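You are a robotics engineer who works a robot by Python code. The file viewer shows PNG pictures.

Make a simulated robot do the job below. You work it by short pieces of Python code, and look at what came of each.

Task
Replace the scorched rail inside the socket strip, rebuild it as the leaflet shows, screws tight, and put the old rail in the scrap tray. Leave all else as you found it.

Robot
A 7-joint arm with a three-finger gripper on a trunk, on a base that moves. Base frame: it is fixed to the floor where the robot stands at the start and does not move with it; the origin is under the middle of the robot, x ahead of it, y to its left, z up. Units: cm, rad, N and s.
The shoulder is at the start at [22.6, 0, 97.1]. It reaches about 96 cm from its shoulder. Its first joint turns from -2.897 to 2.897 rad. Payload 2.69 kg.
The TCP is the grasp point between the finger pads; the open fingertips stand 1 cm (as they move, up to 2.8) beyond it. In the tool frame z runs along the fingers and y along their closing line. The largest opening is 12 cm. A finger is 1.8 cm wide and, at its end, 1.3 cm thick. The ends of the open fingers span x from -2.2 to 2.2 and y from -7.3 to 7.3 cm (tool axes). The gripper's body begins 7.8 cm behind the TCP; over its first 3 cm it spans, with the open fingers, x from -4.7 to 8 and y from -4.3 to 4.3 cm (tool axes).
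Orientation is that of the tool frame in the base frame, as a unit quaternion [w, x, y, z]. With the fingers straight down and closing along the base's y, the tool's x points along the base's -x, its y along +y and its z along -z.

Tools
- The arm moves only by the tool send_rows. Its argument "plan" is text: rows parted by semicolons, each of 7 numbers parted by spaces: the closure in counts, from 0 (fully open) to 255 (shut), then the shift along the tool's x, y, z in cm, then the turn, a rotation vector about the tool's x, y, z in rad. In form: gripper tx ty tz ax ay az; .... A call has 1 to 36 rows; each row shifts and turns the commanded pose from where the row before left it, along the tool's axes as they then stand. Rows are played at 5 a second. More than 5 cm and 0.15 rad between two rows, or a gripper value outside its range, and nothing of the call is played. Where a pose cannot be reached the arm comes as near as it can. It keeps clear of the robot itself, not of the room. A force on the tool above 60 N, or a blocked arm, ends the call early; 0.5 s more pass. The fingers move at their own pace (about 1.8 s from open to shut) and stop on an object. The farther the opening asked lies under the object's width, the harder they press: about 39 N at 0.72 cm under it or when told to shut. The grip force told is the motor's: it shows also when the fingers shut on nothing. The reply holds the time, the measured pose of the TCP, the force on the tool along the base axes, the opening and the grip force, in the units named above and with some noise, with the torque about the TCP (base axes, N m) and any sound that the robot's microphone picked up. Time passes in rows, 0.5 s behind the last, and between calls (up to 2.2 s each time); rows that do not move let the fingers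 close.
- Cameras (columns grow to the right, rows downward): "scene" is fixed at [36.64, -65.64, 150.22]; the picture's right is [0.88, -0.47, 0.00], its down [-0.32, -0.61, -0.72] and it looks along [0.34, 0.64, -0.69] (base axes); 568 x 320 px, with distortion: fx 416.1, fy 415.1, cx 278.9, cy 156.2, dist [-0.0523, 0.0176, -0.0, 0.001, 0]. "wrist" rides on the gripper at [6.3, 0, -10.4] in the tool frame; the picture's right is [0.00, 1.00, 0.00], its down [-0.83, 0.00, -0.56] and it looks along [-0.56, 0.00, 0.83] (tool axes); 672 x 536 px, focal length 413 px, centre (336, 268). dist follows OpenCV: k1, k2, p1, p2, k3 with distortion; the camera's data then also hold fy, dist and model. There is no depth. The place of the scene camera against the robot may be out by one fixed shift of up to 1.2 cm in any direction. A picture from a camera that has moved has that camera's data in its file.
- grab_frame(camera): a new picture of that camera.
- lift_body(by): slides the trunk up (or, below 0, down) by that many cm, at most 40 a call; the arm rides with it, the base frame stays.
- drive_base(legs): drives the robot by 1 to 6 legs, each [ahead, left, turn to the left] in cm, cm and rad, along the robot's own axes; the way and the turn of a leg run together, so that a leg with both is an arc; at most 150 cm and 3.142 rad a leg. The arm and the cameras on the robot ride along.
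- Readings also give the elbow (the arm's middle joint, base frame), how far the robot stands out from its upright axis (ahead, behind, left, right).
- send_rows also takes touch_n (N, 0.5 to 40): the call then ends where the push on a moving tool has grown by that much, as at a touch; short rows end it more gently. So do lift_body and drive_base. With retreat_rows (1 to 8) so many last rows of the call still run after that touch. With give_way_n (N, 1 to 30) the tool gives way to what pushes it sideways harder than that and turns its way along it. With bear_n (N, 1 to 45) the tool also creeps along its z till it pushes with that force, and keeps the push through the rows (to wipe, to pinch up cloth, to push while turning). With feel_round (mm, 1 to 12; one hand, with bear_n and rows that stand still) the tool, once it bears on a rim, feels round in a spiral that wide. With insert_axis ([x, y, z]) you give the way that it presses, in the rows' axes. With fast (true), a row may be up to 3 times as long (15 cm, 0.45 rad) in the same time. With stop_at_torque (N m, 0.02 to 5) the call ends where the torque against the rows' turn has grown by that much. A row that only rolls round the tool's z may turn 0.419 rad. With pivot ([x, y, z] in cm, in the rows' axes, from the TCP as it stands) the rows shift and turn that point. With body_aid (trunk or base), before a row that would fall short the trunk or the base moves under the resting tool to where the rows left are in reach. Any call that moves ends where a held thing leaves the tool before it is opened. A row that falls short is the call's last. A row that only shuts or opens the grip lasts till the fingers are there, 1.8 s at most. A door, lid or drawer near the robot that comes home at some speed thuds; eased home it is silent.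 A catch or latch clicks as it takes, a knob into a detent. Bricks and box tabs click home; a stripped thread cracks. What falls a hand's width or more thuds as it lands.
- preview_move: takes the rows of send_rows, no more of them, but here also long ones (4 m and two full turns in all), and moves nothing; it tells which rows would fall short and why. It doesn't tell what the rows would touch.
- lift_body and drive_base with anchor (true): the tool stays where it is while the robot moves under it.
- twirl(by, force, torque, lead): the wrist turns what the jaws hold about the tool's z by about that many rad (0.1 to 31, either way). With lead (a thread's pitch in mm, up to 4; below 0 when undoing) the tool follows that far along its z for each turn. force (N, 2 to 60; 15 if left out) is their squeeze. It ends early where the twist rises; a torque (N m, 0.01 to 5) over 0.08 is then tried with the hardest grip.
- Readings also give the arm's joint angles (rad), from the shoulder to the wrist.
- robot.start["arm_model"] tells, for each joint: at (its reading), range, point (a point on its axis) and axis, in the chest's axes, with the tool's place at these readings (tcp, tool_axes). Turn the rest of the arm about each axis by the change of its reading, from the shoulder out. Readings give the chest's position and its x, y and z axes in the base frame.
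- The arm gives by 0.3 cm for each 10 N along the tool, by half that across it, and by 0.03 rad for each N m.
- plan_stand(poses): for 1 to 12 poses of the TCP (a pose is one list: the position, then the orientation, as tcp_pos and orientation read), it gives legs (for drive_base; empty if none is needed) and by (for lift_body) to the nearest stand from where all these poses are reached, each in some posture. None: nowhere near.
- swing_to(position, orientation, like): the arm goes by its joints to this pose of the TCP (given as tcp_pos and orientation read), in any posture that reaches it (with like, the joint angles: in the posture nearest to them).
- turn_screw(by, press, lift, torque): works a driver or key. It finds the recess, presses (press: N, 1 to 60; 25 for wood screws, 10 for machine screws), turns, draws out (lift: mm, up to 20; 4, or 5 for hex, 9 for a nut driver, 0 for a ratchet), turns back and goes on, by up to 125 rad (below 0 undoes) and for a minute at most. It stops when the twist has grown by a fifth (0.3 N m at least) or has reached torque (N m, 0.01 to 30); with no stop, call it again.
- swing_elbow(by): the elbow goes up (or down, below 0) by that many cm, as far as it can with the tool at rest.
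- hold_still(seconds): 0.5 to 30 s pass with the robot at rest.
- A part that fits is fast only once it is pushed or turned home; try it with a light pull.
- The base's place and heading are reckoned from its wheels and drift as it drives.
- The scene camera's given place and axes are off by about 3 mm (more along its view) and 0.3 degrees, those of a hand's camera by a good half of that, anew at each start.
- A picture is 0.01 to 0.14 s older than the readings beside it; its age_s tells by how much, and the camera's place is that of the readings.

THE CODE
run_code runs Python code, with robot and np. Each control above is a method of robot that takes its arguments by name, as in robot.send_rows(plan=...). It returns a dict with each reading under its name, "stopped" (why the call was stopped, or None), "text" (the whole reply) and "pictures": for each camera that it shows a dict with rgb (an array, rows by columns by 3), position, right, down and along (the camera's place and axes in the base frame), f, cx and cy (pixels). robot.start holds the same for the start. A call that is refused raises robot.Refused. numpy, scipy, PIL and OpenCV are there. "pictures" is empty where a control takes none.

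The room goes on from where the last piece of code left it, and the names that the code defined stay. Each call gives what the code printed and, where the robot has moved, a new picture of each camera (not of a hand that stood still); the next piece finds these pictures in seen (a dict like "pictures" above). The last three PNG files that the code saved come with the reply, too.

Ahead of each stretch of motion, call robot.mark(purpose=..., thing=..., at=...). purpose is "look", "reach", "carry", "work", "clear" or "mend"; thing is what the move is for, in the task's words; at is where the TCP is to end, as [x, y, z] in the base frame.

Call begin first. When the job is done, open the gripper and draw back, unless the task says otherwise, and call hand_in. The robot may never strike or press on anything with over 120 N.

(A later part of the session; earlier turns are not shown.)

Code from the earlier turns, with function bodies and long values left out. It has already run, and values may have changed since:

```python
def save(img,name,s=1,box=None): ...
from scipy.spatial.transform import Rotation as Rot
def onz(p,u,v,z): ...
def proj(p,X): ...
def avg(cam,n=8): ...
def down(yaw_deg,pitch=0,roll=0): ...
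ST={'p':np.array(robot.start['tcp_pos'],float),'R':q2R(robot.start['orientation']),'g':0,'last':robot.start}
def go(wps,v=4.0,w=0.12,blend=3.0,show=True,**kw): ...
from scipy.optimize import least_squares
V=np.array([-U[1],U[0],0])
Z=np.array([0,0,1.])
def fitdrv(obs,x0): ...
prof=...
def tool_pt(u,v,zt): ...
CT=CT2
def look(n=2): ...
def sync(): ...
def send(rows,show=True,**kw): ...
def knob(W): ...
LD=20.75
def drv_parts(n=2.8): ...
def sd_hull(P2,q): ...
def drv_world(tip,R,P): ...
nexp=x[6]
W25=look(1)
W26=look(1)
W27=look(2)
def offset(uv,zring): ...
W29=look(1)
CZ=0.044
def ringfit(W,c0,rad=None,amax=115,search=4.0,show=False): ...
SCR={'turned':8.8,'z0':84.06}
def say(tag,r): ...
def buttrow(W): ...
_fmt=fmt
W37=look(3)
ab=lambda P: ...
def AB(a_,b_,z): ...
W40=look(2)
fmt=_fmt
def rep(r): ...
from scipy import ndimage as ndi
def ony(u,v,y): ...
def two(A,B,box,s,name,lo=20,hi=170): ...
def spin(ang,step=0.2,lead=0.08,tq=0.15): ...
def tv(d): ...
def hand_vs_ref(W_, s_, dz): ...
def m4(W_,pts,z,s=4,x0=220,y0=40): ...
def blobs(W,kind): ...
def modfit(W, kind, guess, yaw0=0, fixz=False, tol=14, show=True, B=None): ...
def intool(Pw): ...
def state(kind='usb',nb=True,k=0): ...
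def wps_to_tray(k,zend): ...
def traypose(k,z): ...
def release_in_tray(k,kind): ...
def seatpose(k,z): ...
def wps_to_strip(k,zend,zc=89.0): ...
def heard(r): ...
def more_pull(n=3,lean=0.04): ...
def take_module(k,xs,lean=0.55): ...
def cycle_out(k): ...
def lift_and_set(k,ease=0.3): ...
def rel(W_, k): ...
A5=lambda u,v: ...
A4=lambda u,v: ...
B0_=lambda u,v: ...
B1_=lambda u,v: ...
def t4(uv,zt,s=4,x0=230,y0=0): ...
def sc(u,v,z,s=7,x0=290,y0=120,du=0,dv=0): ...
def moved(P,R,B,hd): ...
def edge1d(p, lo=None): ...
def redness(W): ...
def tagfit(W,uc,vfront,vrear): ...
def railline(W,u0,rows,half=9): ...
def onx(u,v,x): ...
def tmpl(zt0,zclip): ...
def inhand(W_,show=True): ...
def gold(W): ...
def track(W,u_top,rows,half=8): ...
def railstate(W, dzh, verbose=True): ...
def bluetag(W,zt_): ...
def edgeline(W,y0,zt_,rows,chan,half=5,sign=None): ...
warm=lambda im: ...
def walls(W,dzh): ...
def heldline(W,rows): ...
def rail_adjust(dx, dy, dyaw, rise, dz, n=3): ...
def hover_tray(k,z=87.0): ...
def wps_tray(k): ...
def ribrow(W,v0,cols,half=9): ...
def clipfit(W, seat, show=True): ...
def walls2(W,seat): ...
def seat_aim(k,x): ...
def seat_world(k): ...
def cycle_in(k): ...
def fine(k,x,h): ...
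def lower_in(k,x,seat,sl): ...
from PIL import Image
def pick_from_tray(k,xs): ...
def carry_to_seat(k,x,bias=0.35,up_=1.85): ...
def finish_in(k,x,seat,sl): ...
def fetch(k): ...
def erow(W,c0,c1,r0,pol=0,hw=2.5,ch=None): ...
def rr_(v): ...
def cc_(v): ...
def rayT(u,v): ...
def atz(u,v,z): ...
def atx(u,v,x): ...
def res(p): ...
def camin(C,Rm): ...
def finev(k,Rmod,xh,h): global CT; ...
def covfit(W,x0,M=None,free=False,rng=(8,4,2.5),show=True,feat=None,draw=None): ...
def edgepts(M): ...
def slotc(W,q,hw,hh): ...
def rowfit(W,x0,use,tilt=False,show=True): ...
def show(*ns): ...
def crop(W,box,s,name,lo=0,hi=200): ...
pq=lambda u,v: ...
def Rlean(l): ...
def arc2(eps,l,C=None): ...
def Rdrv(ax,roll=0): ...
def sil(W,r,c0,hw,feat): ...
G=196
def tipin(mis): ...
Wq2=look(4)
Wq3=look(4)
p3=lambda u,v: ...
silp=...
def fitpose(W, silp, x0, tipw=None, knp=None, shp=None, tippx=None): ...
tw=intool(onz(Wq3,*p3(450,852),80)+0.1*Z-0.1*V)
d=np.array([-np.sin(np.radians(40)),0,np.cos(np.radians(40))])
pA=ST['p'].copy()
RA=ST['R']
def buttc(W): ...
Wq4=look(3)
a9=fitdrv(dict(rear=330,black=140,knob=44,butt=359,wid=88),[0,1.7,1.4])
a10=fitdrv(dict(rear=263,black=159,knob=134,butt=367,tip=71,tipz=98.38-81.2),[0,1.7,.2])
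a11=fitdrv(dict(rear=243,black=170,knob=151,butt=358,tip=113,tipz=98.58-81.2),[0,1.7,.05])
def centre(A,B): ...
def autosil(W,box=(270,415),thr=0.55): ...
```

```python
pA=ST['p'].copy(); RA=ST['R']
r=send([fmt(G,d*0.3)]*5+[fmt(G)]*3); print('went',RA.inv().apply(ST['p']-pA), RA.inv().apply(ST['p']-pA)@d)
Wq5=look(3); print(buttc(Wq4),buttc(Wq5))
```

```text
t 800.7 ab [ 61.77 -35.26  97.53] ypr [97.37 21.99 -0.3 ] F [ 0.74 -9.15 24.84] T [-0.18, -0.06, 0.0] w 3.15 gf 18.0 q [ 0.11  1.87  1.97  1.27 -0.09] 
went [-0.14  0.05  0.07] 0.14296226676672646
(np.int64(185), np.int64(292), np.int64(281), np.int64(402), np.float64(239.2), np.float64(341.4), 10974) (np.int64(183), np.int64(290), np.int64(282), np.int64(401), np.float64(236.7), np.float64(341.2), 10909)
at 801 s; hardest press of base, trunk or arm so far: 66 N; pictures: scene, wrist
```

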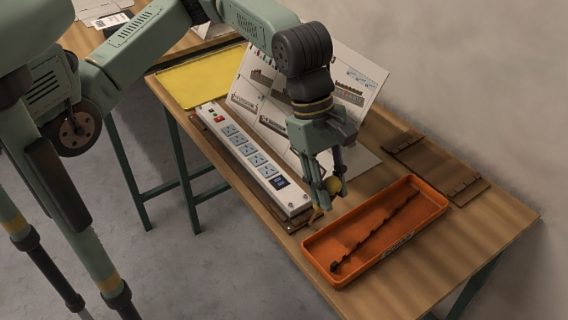

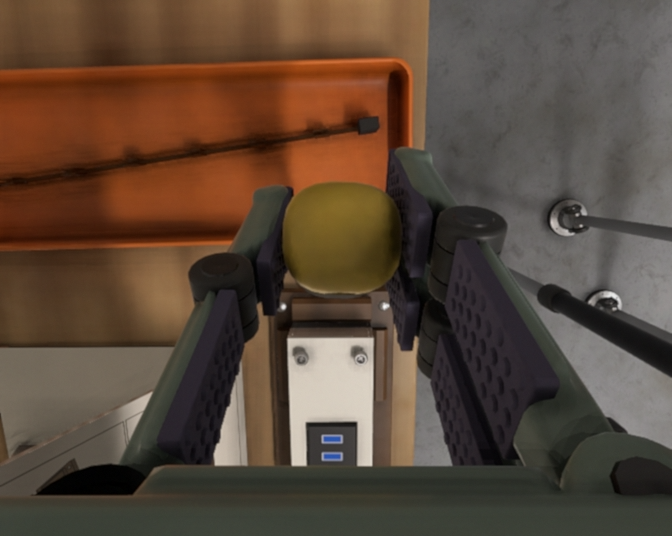

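```python
r=send([fmt(G,d*0.25)]*4+[fmt(G)]*3); print('went',RA.inv().apply(ST['p']-pA), RA.inv().apply(ST['p']-pA)@d)
Wq6=look(3); print(buttc(Wq5),buttc(Wq6))
```

```text
t 802.2 ab [ 61.71 -35.14  97.2 ] ypr [96.9  22.83 -0.93] F [  1.77 -13.48  36.4 ] T [-0.33, -0.25, -0.13] w 3.15 gf 18.1 q [ 0.09  1.86  1.99  1.25 -0.09] 
went [-0.37  0.1   0.33] 0.4937238299513212
(np.int64(183), np.int64(290), np.int64(282), np.int64(401), np.float64(236.7), np.float64(341.2), 10909) (np.int64(175), np.int64(285), np.int64(281), np.int64(401), np.float64(230.9), np.float64(340.8), 11588)
at 802 s; hardest press of base, trunk or arm so far: 66 N; pictures: scene, wrist
```

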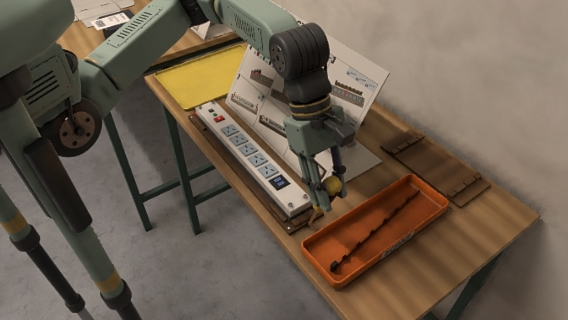

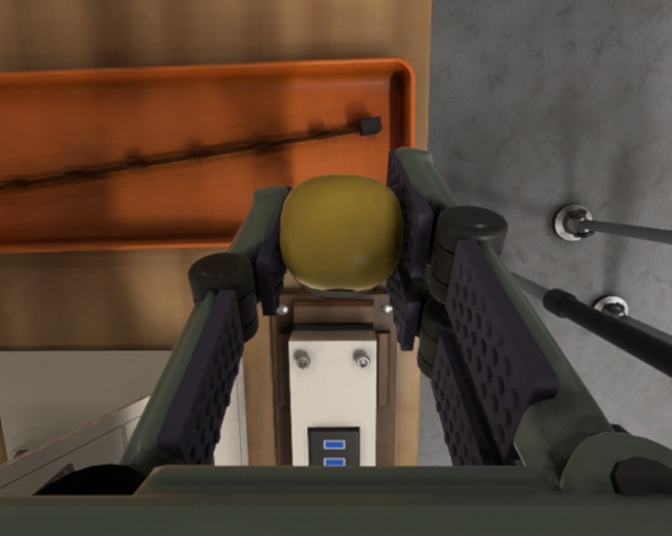

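```python
r=send([fmt(G,d*0.28)]*5+[fmt(G)]*3); print('went',RA.inv().apply(ST['p']-pA), RA.inv().apply(ST['p']-pA)@d)
Wq7=look(2); print(buttc(Wq7))
Fm=np.linalg.norm(np.array(r.get('mean force',r['wrist_force']))+[0,0,0.9]); back=Fm/19.4-0.1
r=send([fmt(G,-d*back/4)]*4+[fmt(G)]*3); print('went',RA.inv().apply(ST['p']-pA), RA.inv().apply(ST['p']-pA)@d)
Wq8=look(3); print(buttc(Wq8)); save(Wq8['rgb'],'z.png',3,(186,0,486,470))
```

```text
t 803.9 ab [ 61.78 -34.48  95.63] ypr [97.15 22.13 -0.72] F [  1.07 -10.44  29.63] T [-0.2, -0.14, -0.07] w 3.13 gf 17.2 q [ 0.08  1.85  2.01  1.24 -0.09] 
went [-1.55  0.03  1.57] 2.195216501140286
(np.int64(141), np.int64(275), np.int64(271), np.int64(414), np.float64(208.8), np.float64(343.5), 16816)
t 806.2 ab [ 61.86 -34.49  95.56] ypr [97.47 21.32 -0.11] F [ 0.16 -1.16 -0.46] T [-0.22, -0.04, -0.01] w 3.13 gf 16.0 q [ 0.09  1.85  2.    1.25 -0.09] 
went [-1.56 -0.05  1.64] 2.2602229490429813
(np.int64(142), np.int64(276), np.int64(271), np.int64(414), np.float64(209.5), np.float64(343.5), 16864)
at 806 s; hardest press of base, trunk or arm so far: 66 N; pictures: scene, wrist, z.png
```

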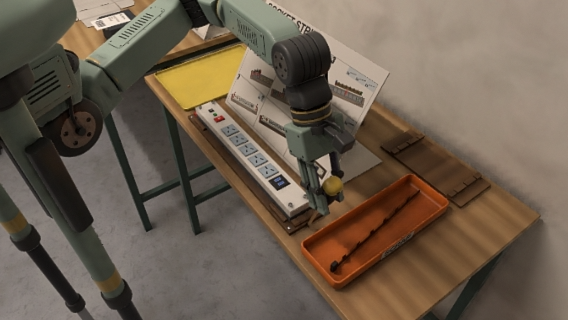

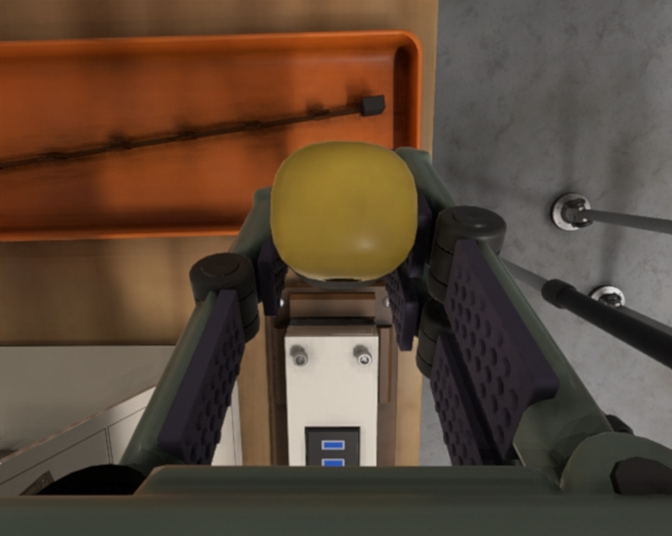

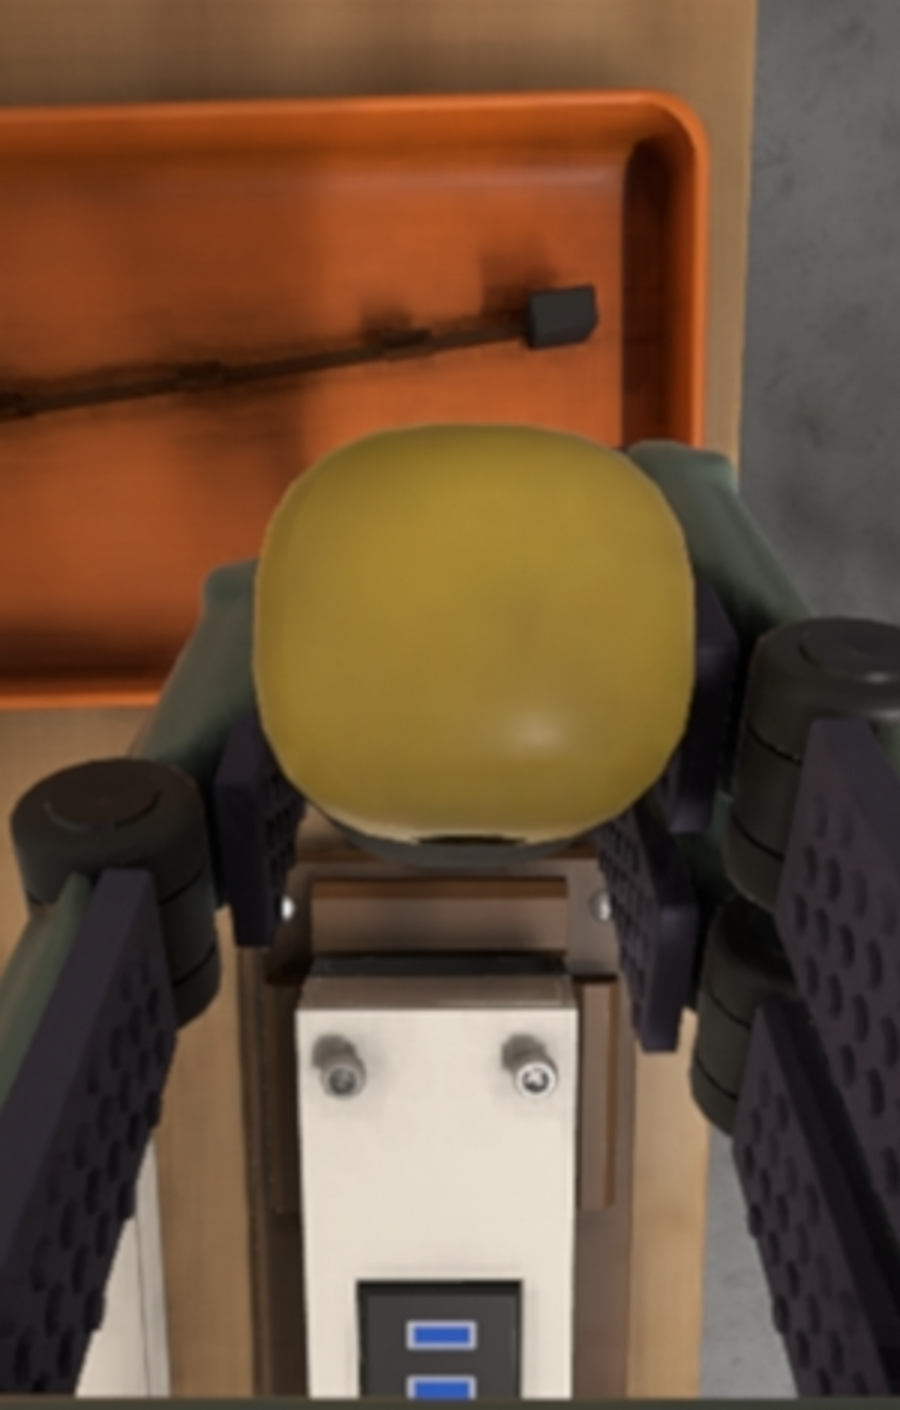

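```python
tip_in=np.array([-10.04,0.09,12.84]); tw=ST['p']+ST['R'].apply(tip_in); print(ab(tw))
Pp=np.array([0.18,0.09,0.46]); Lp_=np.linalg.norm(tip_in-Pp); lnow=21.3; th=np.degrees(np.arctan2(Pp[0]-tip_in[0],tip_in[2]-Pp[2])); epsn=90-(th-lnow); print(Lp_,th,epsn)
C0=tw.copy(); C1=tw+[0,0,0.3]-0.12*V
w=[]
for s_ in np.linspace(0,1,6)[1:]: w.append(arc2(epsn+s_*(85-epsn),lnow*(1-s_),C0+(C1-C0)*min(1,2*s_))+(G,))
r=go(w,v=1.4,w=0.055,blend=0.5,show=False); sync(); rep(r)
Wq9=look(4); crop(Wq9,(236,30,436,470),3,'z.png')
S_=avg('scene',6); save(S_['rgb'],'z2.png',6,(260,130,420,270))
```

```text
[ 61.78 -29.81  79.95]
16.053435769329877 39.54052630779632 71.75947369220368
t 808.5 ab [ 61.85 -31.2   96.53] ypr [97.48 -0.23  0.17] F [ 0.4 -1.1 -1.1] T [-0.18, -0.04, 0.02] w 3.13 gf 16.0 q [ 0.24  1.94  1.85  1.61 -0.08]
at 808 s; hardest press of base, trunk or arm so far: 66 N; pictures: scene, wrist, z.png, z2.png
```

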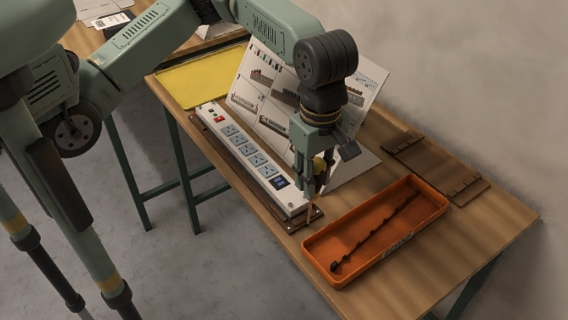

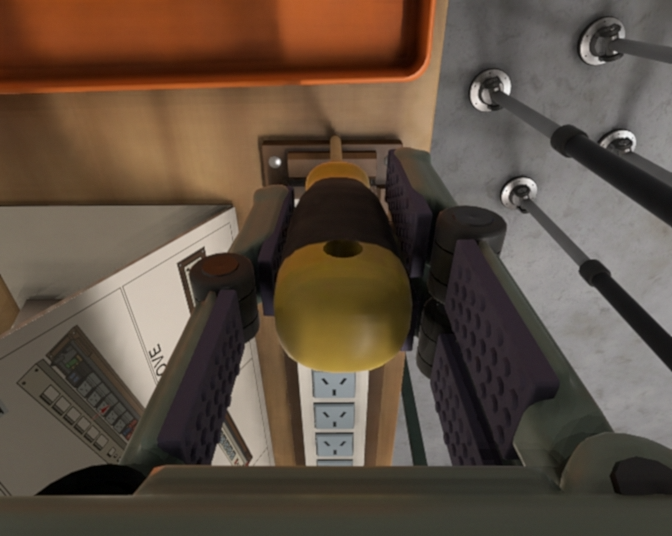

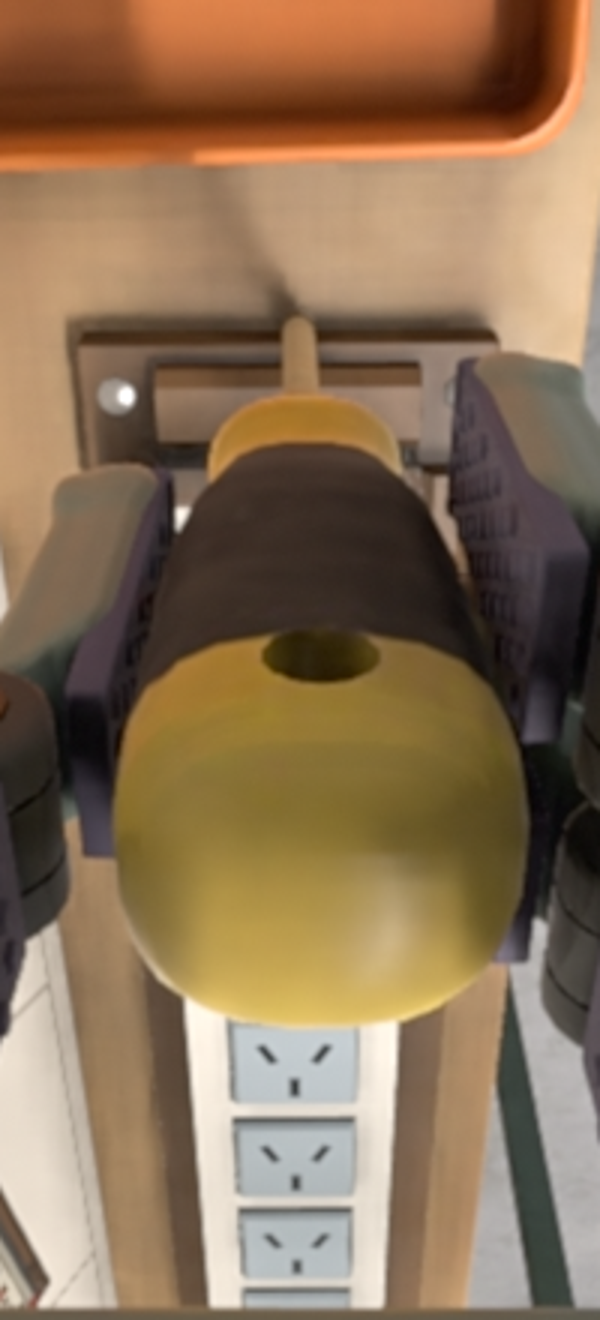

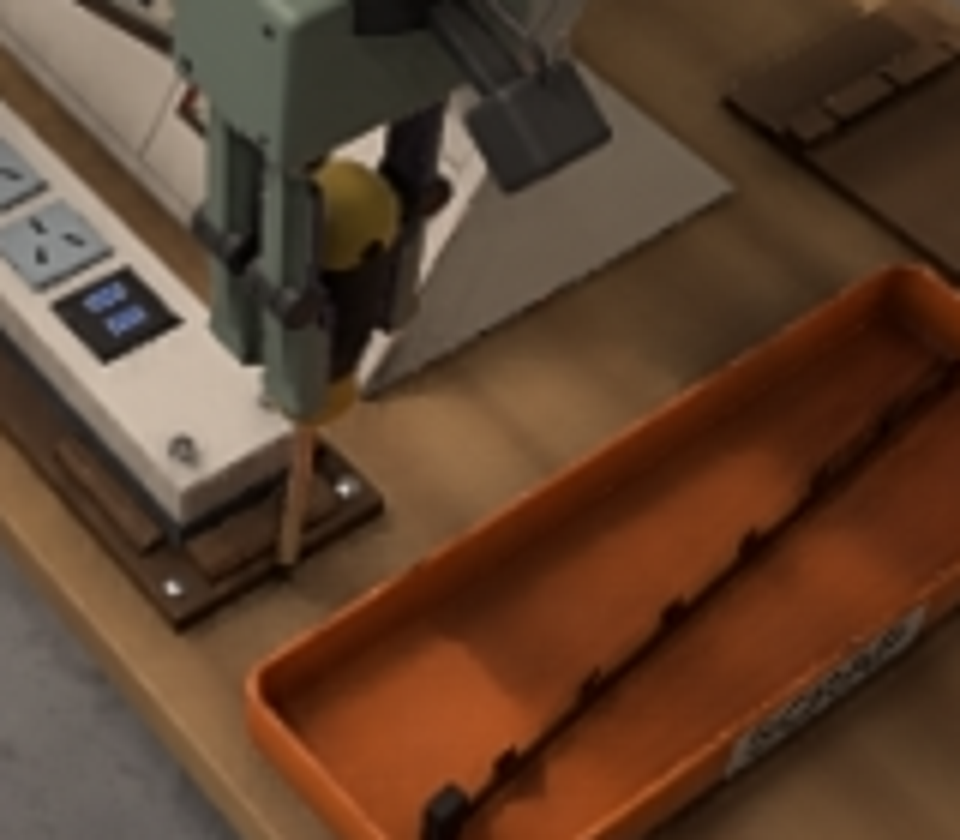

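```python
pc=lambda A:(np.array(A,float)+.5)/3-.5+[236,30]
x9=fitpose(Wq9,pc([(113,820),(120,900),(150,965),(220,1012),(330,1027),(440,1010),(500,960),(527,870),(527,800),(515,730),(135,700),(150,620),(175,545),(215,485),(260,452),(310,443),(370,455),(420,500),(470,610)]),[-1.3,0,16.4,-0.08,0,0],knp=pc([(209,460),(225,420),(260,400),(305,394),(360,402),(392,430),(401,460)]),shp=pc([(284,340),(283,385),(316,340),(318,385)]))
x25=fitpose(W25,pc([(122,790),(130,870),(165,930),(240,972),(330,983),(420,970),(485,925),(517,850),(519,790),(505,690),(135,680),(155,590),(185,490),(225,430),(270,400),(310,396),(370,410),(420,455),(465,570)]),[0,0,17.25,0,0,0],knp=pc([(213,410),(225,375),(260,350),(305,343),(355,350),(388,380),(399,415)]),shp=pc([(287,270),(285,335),(315,270),(320,335)]))
print(prof)
print('shaft end',tool_pt(*pc((300,317)),15.9), 'W25 tip',tool_pt(335.4,111.0,17.25))
print('board edge',intool(onz(Wq9,*pc((330,343)),80.8)),'foot',intool(onz(Wq9,*pc((330,330)),80.0)))
print(knob(Wq9),buttrow(Wq9),knob(W25),buttrow(W25),knob(W37),buttrow(W37))
```

```text
tip [-1.41 -0.07 16.5 ] pitch -5.0 lean 0.6 roll -2.4 axis at z=1.45 [-0.1   0.09  1.45] s there 5.64 rms 1.39
tip [-0.18 -0.04 16.99] pitch -1.5 lean 0.5 roll -1.0 axis at z=1.45 [0.23 0.1  1.45] s there 5.20 rms 1.57
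[[ 0.05  0.01]
 [ 0.17  0.55]
 [ 0.5   1.28]
 [ 1.05  1.55]
 [ 1.87  1.55]
 [ 3.    1.55]
 [ 5.    1.53]
 [ 6.3   1.46]
 [ 8.03  1.2 ]
 [ 8.91  1.2 ]
 [ 9.71  1.26]
 [10.21  1.1 ]
 [10.51  0.6 ]]
shaft end [-1.14 -0.04 15.9 ] W25 tip [ 0.02 -0.05 17.25]
board edge [-1.56  0.45 15.74] foot [-1.53  0.47 16.54]
162.27 402.1 145.17 357.3 157.63 401.4
at 808 s; hardest press of base, trunk or arm so far: 66 N; pictures: none, as the robot has not moved
```

```python
r=send([fmt(G,(-0.3,0,-0.03)),fmt(G,(-0.45,0,-0.03)),fmt(G,(-0.35,0,0)),fmt(G,(-0.15,0,0)),fmt(G),fmt(G)])
Wq10=look(4); crop(Wq10,(286,70,386,170),10,'z.png'); crop(W27,(286,70,386,170),10,'z2.png'); print(knob(Wq10),buttrow(Wq10))
```

```text
t 809.8 ab [ 61.87 -29.97  96.59] ypr [97.55 -0.22  0.07] F [ 0.62 -0.87 -0.64] T [-0.19, -0.1, -0.02] w 3.13 gf 16.3 q [ 0.21  1.94  1.88  1.61 -0.08] 
153.19 392.6
at 810 s; hardest press of base, trunk or arm so far: 66 N; pictures: scene, wrist, z.png, z2.png
```

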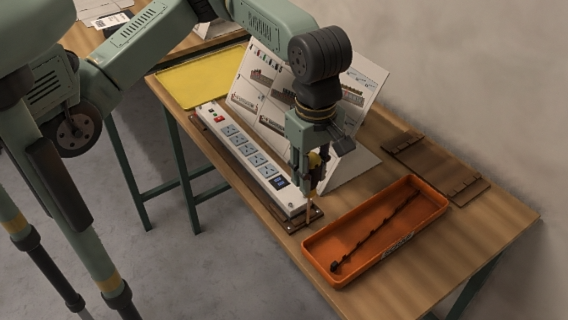

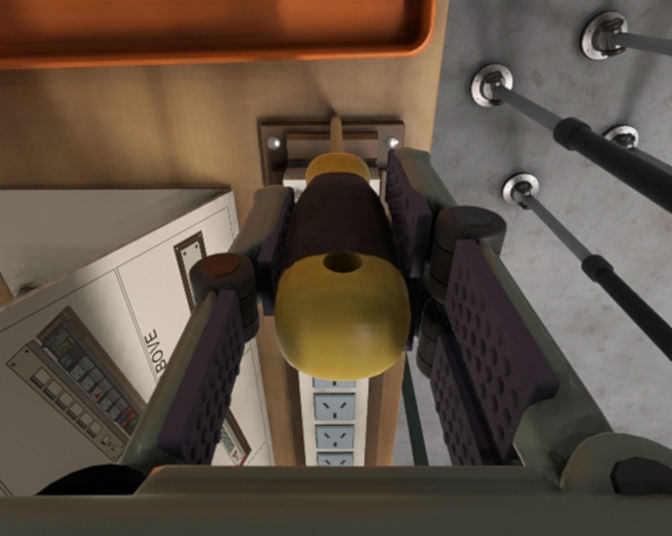

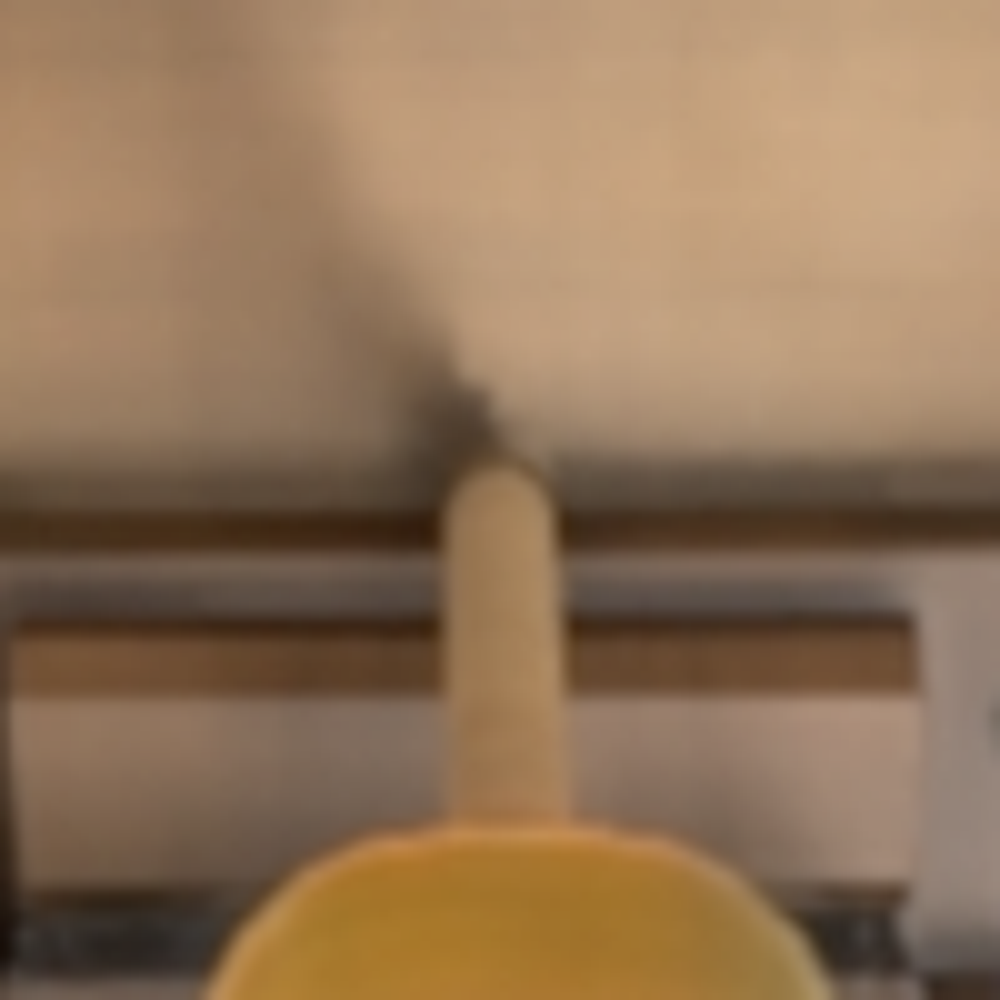

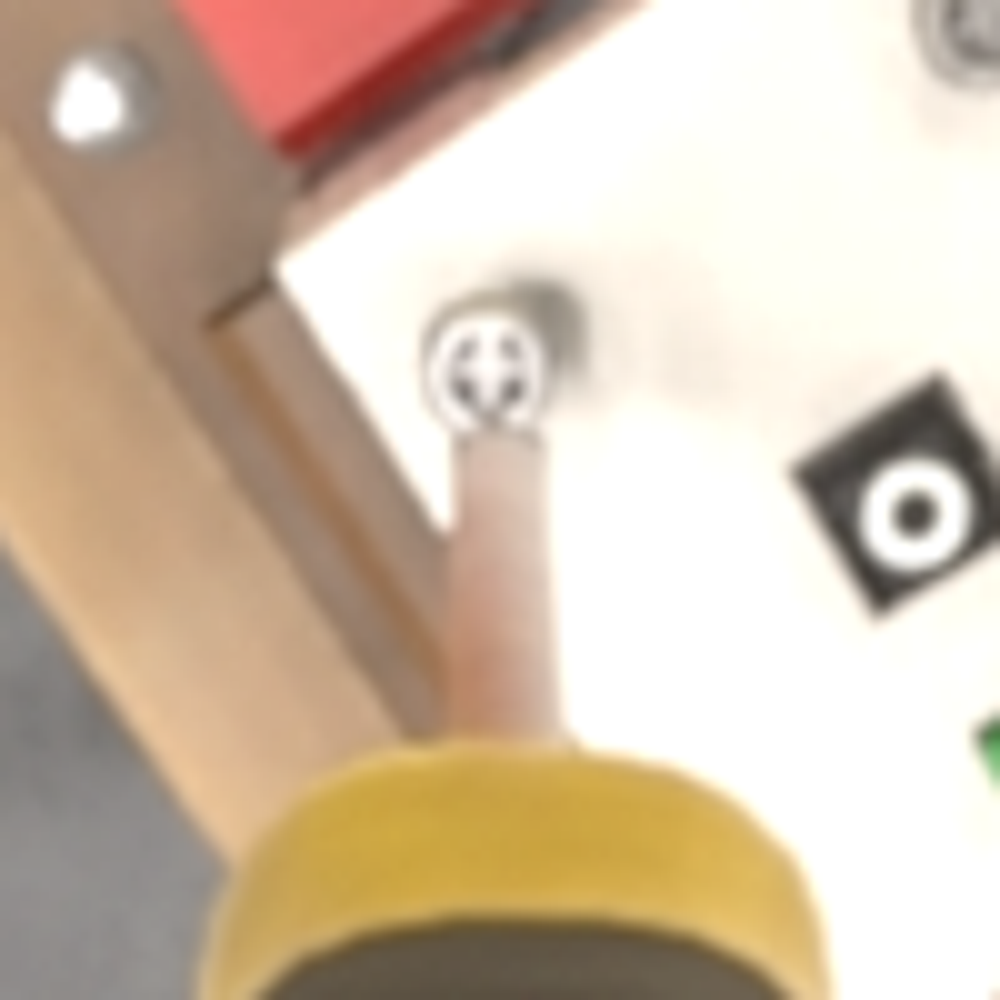

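```python
t_=tool_pt(335.5,115.0,16.4); TIP=np.array([t_[0],t_[1],16.55]); print(TIP)
def rectify(W,X,z,half=0.9,n=90,yaw=97.3):
    # view from above, drawn as the wrist camera would see it at that hand yaw
    Rr=down(yaw); ex,ey=Rr.apply([1,0,0]),Rr.apply([0,1,0]); t=np.linspace(-half,half,n)
    P=np.array([X[0],X[1],z])+(-t[:,None,None])*ex+t[None,:,None]*ey
    uv=proj(W,P.reshape(-1,3)); return np.stack([ndi.map_coordinates(W['rgb'][:,:,c],[uv[:,1],uv[:,0]],order=3).reshape(n,n) for c in range(3)],2)
ims=[]
for uvs in (((524,1072),(535,1080)),((348,1072),(343,1080))):
    row=[]
    for W,uv in zip((Wq3,Wq8),uvs):
        X=onz(W,*p3(*uv),84.9); print(ab(X)); I=rectify(W,X,84.9).mean(2); row.append(np.clip((I-I.min())/(np.ptp(I)),0,1)*255)
    ims.append(np.hstack(row))
save(np.vstack(ims),'z.png',5)
```

```text
[-0.02 -0.05 16.55]
[ 60.21 -26.2   84.9 ]
[ 60.35 -26.17  84.9 ]
[ 64.01 -26.18  84.9 ]
[ 64.13 -26.14  84.9 ]
at 810 s; hardest press of base, trunk or arm so far: 66 N; pictures: z.png
```

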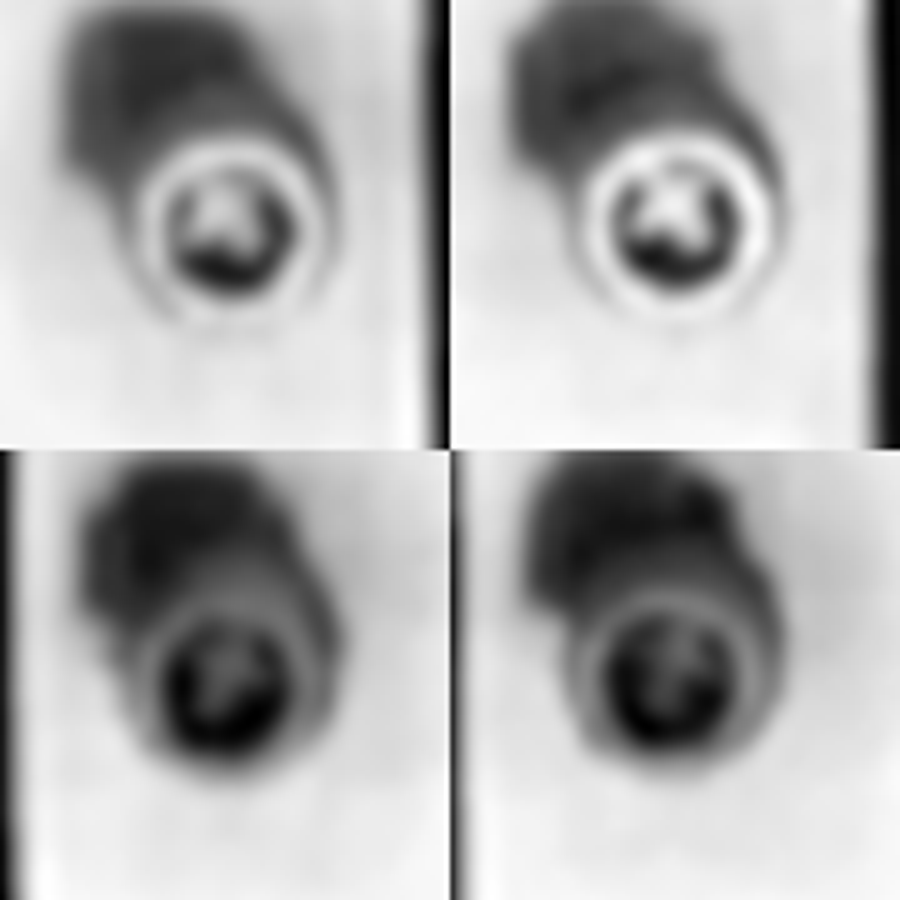

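```python
_fmt0=_fmt
def fmt(g,t=(0,0,0),a=(0,0,0)): return _fmt0(G if g==255 else g,t,a)
SCW={'RN':AB(60.25,-26.19,84.9),'RF':AB(64.07,-26.16,84.9)}
def tcpfor(tip,yaw): return np.array(tip)-down(yaw).apply(TIP)
tw=ST['p']+ST['R'].apply(TIP); tg=np.r_[SCW['RN'][:2],85.9]
robot.mark(purpose='reach',thing='near right screw',at=list(map(float,tcpfor(tg-[0,0,1.4],215))))
w=[(tcpfor(tw-0.25*V+[0,0,1.5],104),down(104),G),(tcpfor(np.r_[(tw-0.25*V)[:2],86.3],145),down(145),G),(tcpfor(tg+[0,0,0.4],195),down(195),G),(tcpfor(tg,215),down(215),G)]
r=go(w,v=2.0,w=0.14,blend=1.0,show=False); r=send([fmt(G)])
Wa0=look(6); crop(Wa0,(306,85,366,145),16,'z.png',0,255); print(knob(Wa0),buttrow(Wa0))
```

```text
t 813.6 ab [ 60.4  -26.23 102.46] ypr [-145.28    0.04    0.05] F [-0.53 -0.12 -0.72] T [0.0, 0.02, 0.05] w 3.13 gf 16.0 q [ 0.11  1.96  1.92  1.73 -2.13] 
153.49 379.8
at 814 s; hardest press of base, trunk or arm so far: 66 N; pictures: scene, wrist, z.png
```

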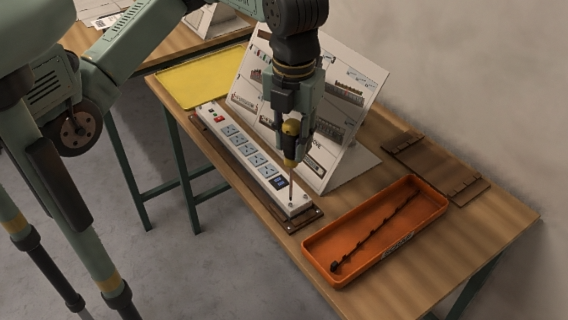

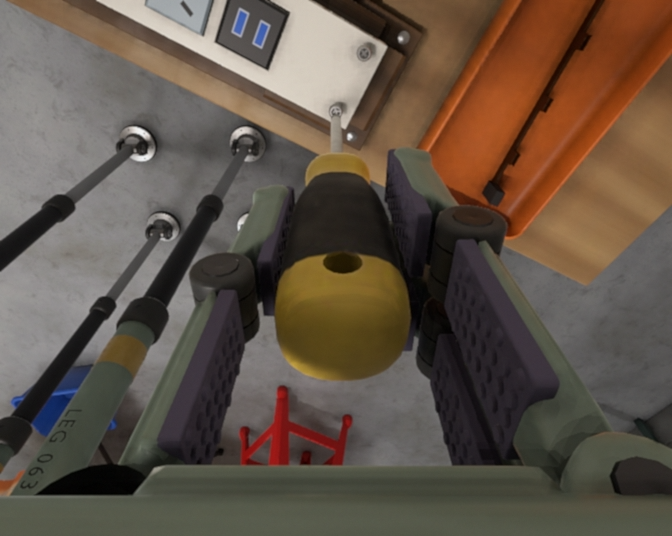

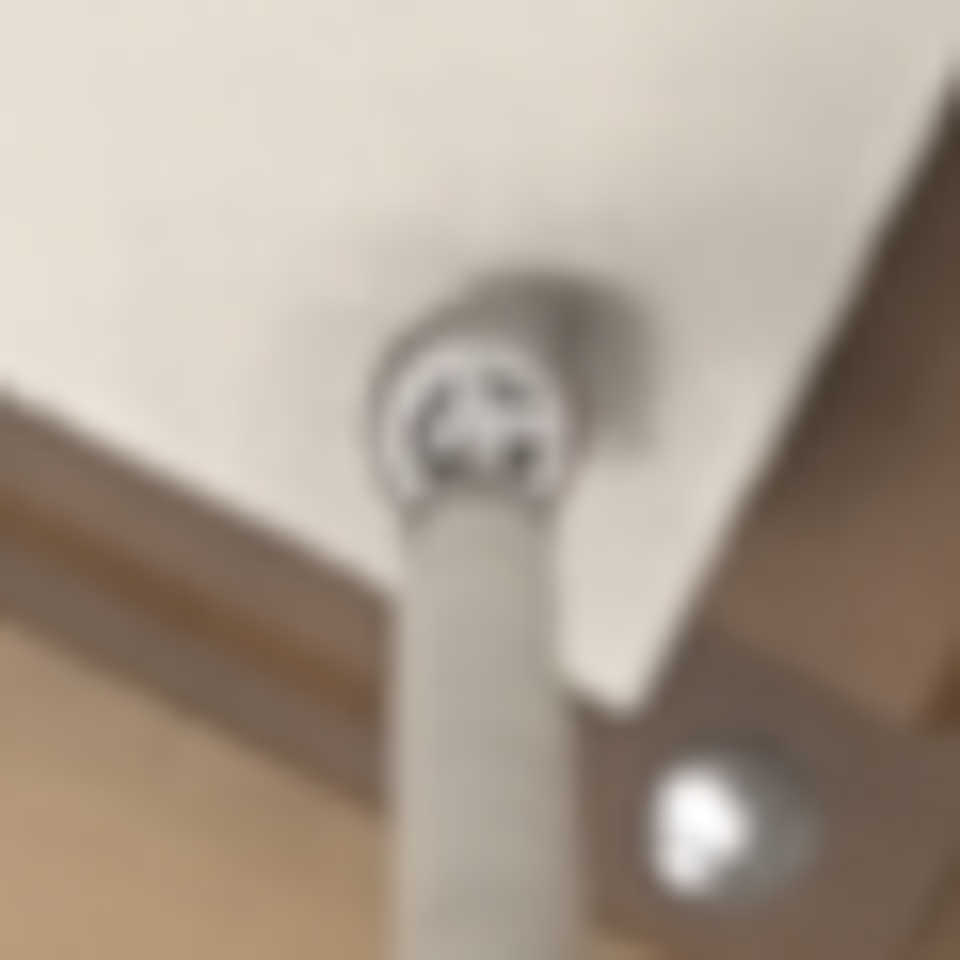

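```python
def buttrow(W):
    im=W['rgb'][355:425,333:350].mean(1); s=((im[:,0]+im[:,1])/2-im[:,2])/(im.mean(1)+5); gb=im[:,1]-im[:,2]
    hi=np.median(gb[:12]); i=np.argmax(gb<hi*0.55); return round(355+i-1+(gb[i-1]-hi*0.55)/(gb[i-1]-gb[i]+1e-9),1)
print([buttrow(W) for W in (Wq10,Wa0)])
def zseat(): return SCR['z0']+max(0.0,0.41-SCR['turned']*0.0122)
SCR.update(turned=0,z0=84.06)
def phase(W,c,rad=3.2):
    g=W['rgb'].mean(2); an=np.radians(np.arange(0,360,5.)); v=np.mean([ndi.map_coordinates(g,[c[1]-r_*1.07*np.sin(an),c[0]+r_*np.cos(an)],order=3) for r_ in (rad-0.4,rad,rad+0.4)],0)
    z=np.mean((v-v.mean())*np.exp(4j*an)); return np.degrees(np.angle(z))/4, abs(z)/v.mean()
def headtop(W,c0,search=3.0):
    # centre of the head's top: bright rim round the darker recess
    g=W['rgb'].mean(2); an=np.radians(np.linspace(-125,125,41)); dx,dy=np.sin(an),-np.cos(an)*1.07
    def sc(c): return np.mean(ndi.map_coordinates(g,[c[1]+dy*5.1,c[0]+dx*5.1],order=1)-ndi.map_coordinates(g,[c[1]+dy*3.3,c[0]+dx*3.3],order=1)*0.6-ndi.map_coordinates(g,[c[1]+dy*6.6,c[0]+dx*6.6],order=1)*0.4)
    best=max((sc((c0[0]+a,c0[1]+b)),c0[0]+a,c0[1]+b) for a in np.arange(-search,search+.01,.5) for b in np.arange(-search,search+.01,.5))
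    best=max((sc((best[1]+a,best[2]+b)),best[1]+a,best[2]+b) for a in np.arange(-.5,.51,.1) for b in np.arange(-.5,.51,.1))
    return np.array(best[1:]),best[0]
c,sc_=ringfit(Wa0,(335.2,110)); print(c,sc_,offset(c,zseat()+0.16)[0])
c2,s2=headtop(Wa0,(335.2,111)); print(c2,s2,offset(c2,zseat()+0.43)[0],phase(Wa0,c2))
c3,s3=headtop(W27,(334.3,107)); print(c3,s3,phase(W27,c3),ringfit(W27,c3))
c4,s4_=headtop(Wa0,(366,51)); print(c4,s4_,phase(Wa0,c4),ab(offset(c4,84.9)[1]),ab(offset(c2,84.9)[1]))
crop(Wa0,(346,31,386,71),20,'z.png',0,255)
```

```text
[np.float64(380.1), np.float64(380.2)]
[338.3 107.8] 0.530845192336235 [0.11 0.18 0.  ]
[335.1 112. ] 29.43404848715744 [-0.09 -0.03 -0.  ] (np.float64(11.857688155020814), np.float64(0.05735568761395384))
[334.2 107.2] 35.154643679395534 (np.float64(1.378729079000526), np.float64(0.054116717222906285)) (array([337.5, 103.7]), np.float64(0.5298502568030128))
[363.9  52.5] 22.041216004041562 (np.float64(40.85395553534834), np.float64(0.06380866080520206)) [ 64.15 -26.18  84.9 ] [ 60.29 -26.22  84.9 ]
at 814 s; hardest press of base, trunk or arm so far: 66 N; pictures: z.png
```

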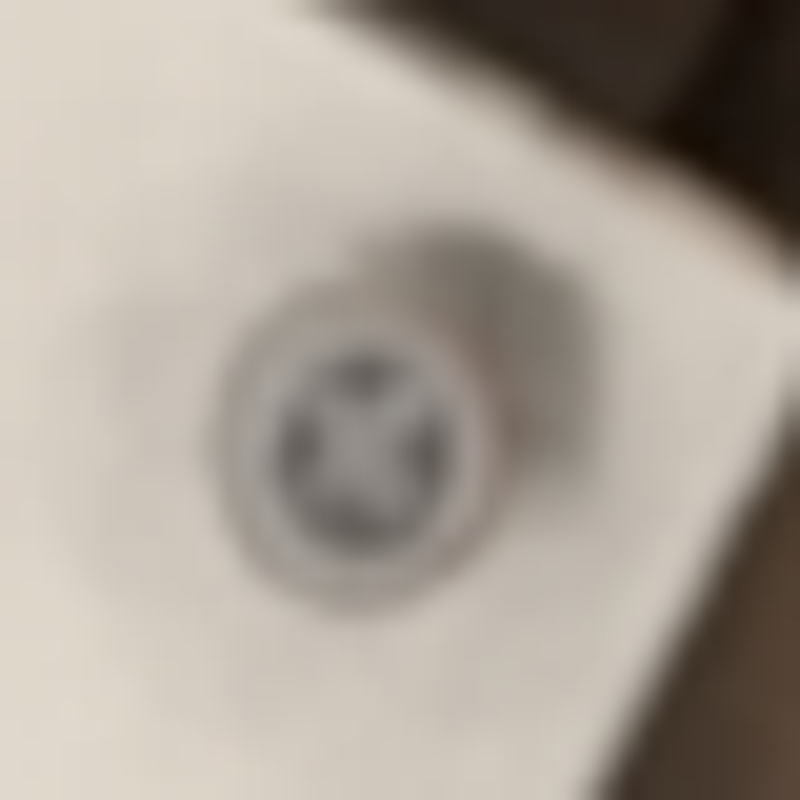

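```python
def headtop(W,c0,search=3.5,amax=110):
    g=W['rgb'].mean(2); an=np.radians(np.linspace(-amax,amax,41)); dx,dy=np.sin(an),-np.cos(an)*1.07
    f=lambda c,r_: ndi.map_coordinates(g,[c[1]+dy*r_,c[0]+dx*r_],order=1)
    def sc(c): return np.mean(np.tanh(3*(f(c,5.0)-f(c,3.3))/f(c,5.0))*0.6+np.tanh(3*(f(c,5.0)-f(c,6.5))/f(c,5.0))*0.4)
    best=max((sc((c0[0]+a,c0[1]+b)),c0[0]+a,c0[1]+b) for a in np.arange(-search,search+.01,.5) for b in np.arange(-search,search+.01,.5))
    best=max((sc((best[1]+a,best[2]+b)),best[1]+a,best[2]+b) for a in np.arange(-.5,.51,.1) for b in np.arange(-.5,.51,.1))
    return np.array(best[1:]),best[0]
print(headtop(Wa0,(335.2,111)),headtop(W27,(334.3,107)))
K0=knob(Wa0); B0=buttrow(Wa0)
def tipz(): return (ST['p']+ST['R'].apply(TIP))[2]
def seatrows(dv,F,dyaw=0.0):
    tz=tipz(); d=tz-zseat()+CZ*F; d0=max(0.0,tz-zseat()-0.6); n=int(np.ceil(abs(dyaw)/0.3)) or 1
    return [fmt(255,(dv[0]*(k==0),dv[1]*(k==0),d0/n),(0,0,-dyaw/n)) for k in range(n)]+[fmt(255,(0,0,(d-d0)/3))]*3+[fmt(255)]*3
robot.mark(purpose='work',thing='near right screw (tighten)',at=list(map(float,ST['p']-[0,0,1.8])))
dv=offset((335.15,111.6),84.9)[0]; print(dv)
r=send(seatrows(dv,4,np.radians(9)),show=False,pivot=list(TIP)); say('seat',r)
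Wa1=look(3); crop(Wa1,(306,85,366,145),16,'z.png',0,255)
```

```text
(array([335.1, 112. ]), np.float64(0.4746757138322398)) (array([334.2, 107.2]), np.float64(0.49690527267280254))
[-0.06 -0.02 -0.  ]
Traceback (most recent call last):
  File "code245", line 16, in <module>
    r=send(seatrows(dv,4,np.radians(9)),show=False,pivot=list(TIP)); say('seat',r)
  File "code41", line 11, in send
    r=robot.send_rows(plan='; '.join(rows),**kw); upd(r,False); sync()
Refused: row 1 steps farther than a row can; nothing moved
at 814 s; hardest press of base, trunk or arm so far: 66 N; pictures: scene, wrist
```

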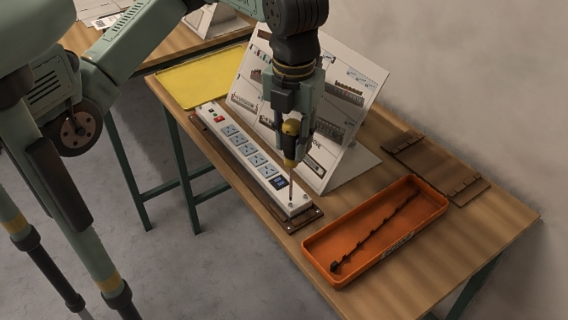

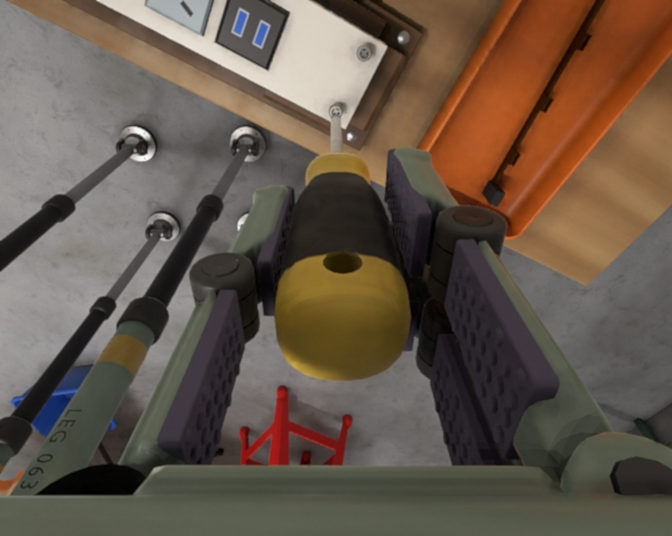

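```python
def seatrows(dv,F,dyaw=0.0):
    tz=tipz(); d=tz-zseat()+CZ*F; d0=max(0.0,tz-zseat()-0.6); n=int(np.ceil(abs(dyaw)/0.14)) or 1
    return [fmt(255,(dv[0]*(k==0),dv[1]*(k==0),d0/n),(0,0,-dyaw/n)) for k in range(n)]+[fmt(255,(0,0,(d-d0)/3))]*3+[fmt(255)]*3
r=send(seatrows(dv,4,np.radians(9)),show=False,pivot=list(TIP)); say('seat',r)
Wa1=look(3); crop(Wa1,(306,85,366,145),16,'z.png',0,255)
```

```text
seat turned 0.0 tip [ 63.08 -18.42  84.76] F [ 0.45  0.26 10.08] T [0.04, -0.08, 0.0] knob 153.27 q [ 0.09  1.98 -2.29]
at 815 s; hardest press of base, trunk or arm so far: 66 N; pictures: scene, wrist, z.png
```

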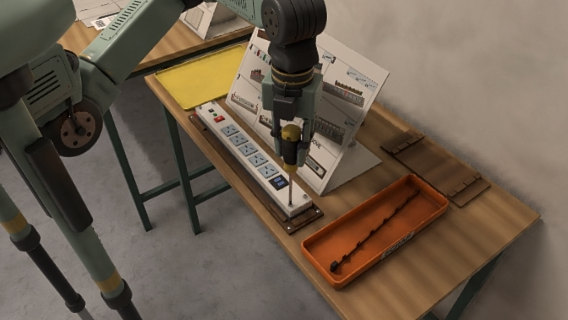

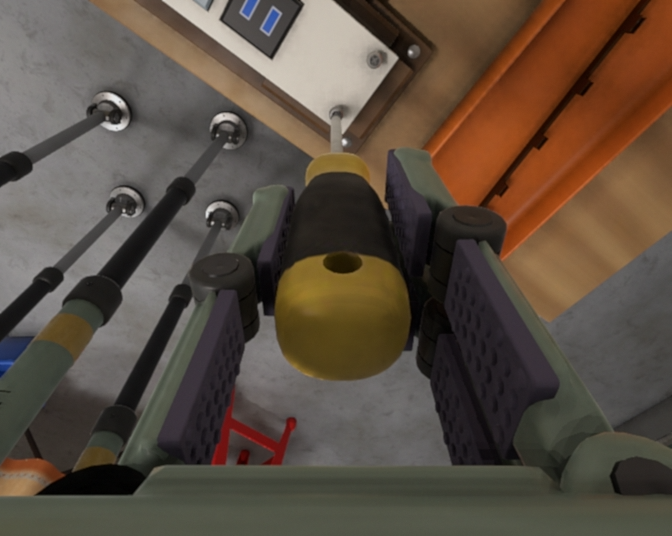

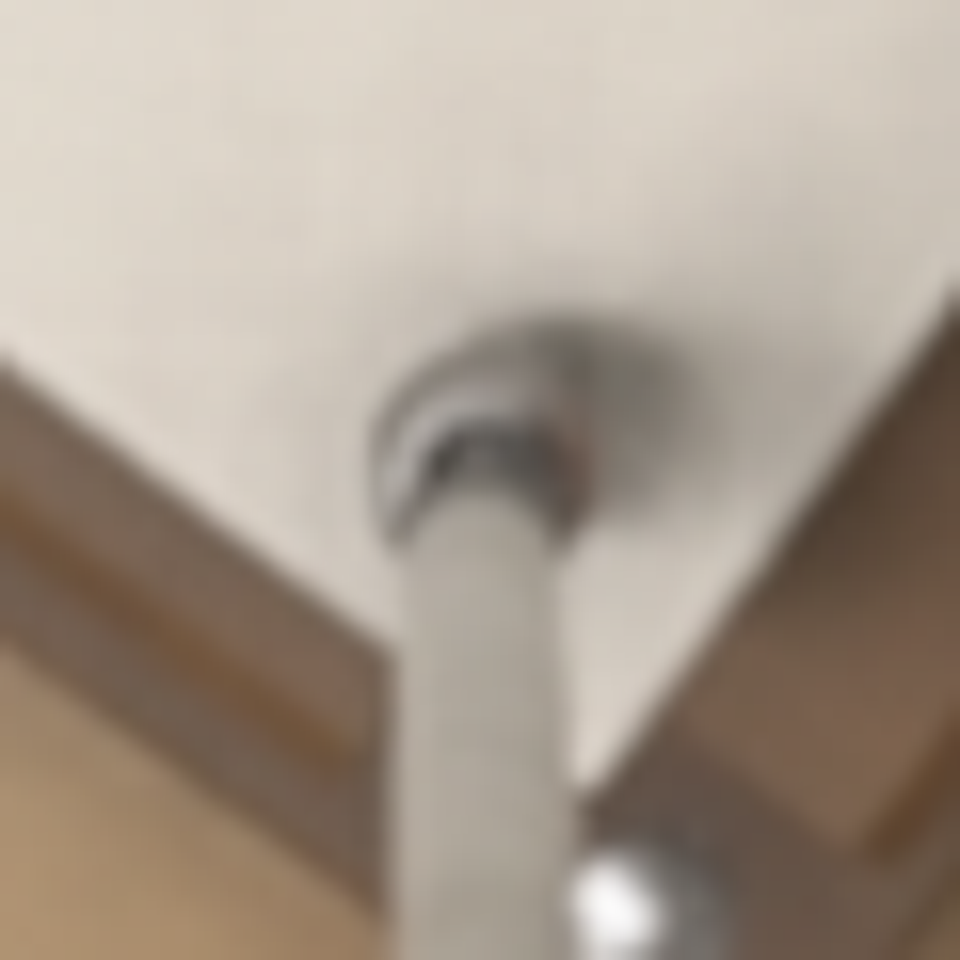

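```python
def strip_(Ws,boxes,s,name):
    ims=[Image.fromarray(np.clip(W['rgb']*(230/np.percentile(W['rgb'][b[1]:b[3],b[0]:b[2]],90)),0,255).astype(np.uint8)).crop(b) for W,b in zip(Ws,boxes)]
    ims=[i.resize((i.width*s,i.height*s),Image.BICUBIC) for i in ims]; im=Image.new('RGB',(sum(i.width for i in ims),ims[0].height)); x_=0
    for i in ims: im.paste(i,(x_,0)); x_+=i.width
    im.save(name)
strip_([Wa0,Wa1,W26,W29],[(322,100,350,132)]*2+[(322,96,350,128)]*2,14,'z.png')
```

```text
at 815 s; hardest press of base, trunk or arm so far: 66 N; pictures: z.png
```

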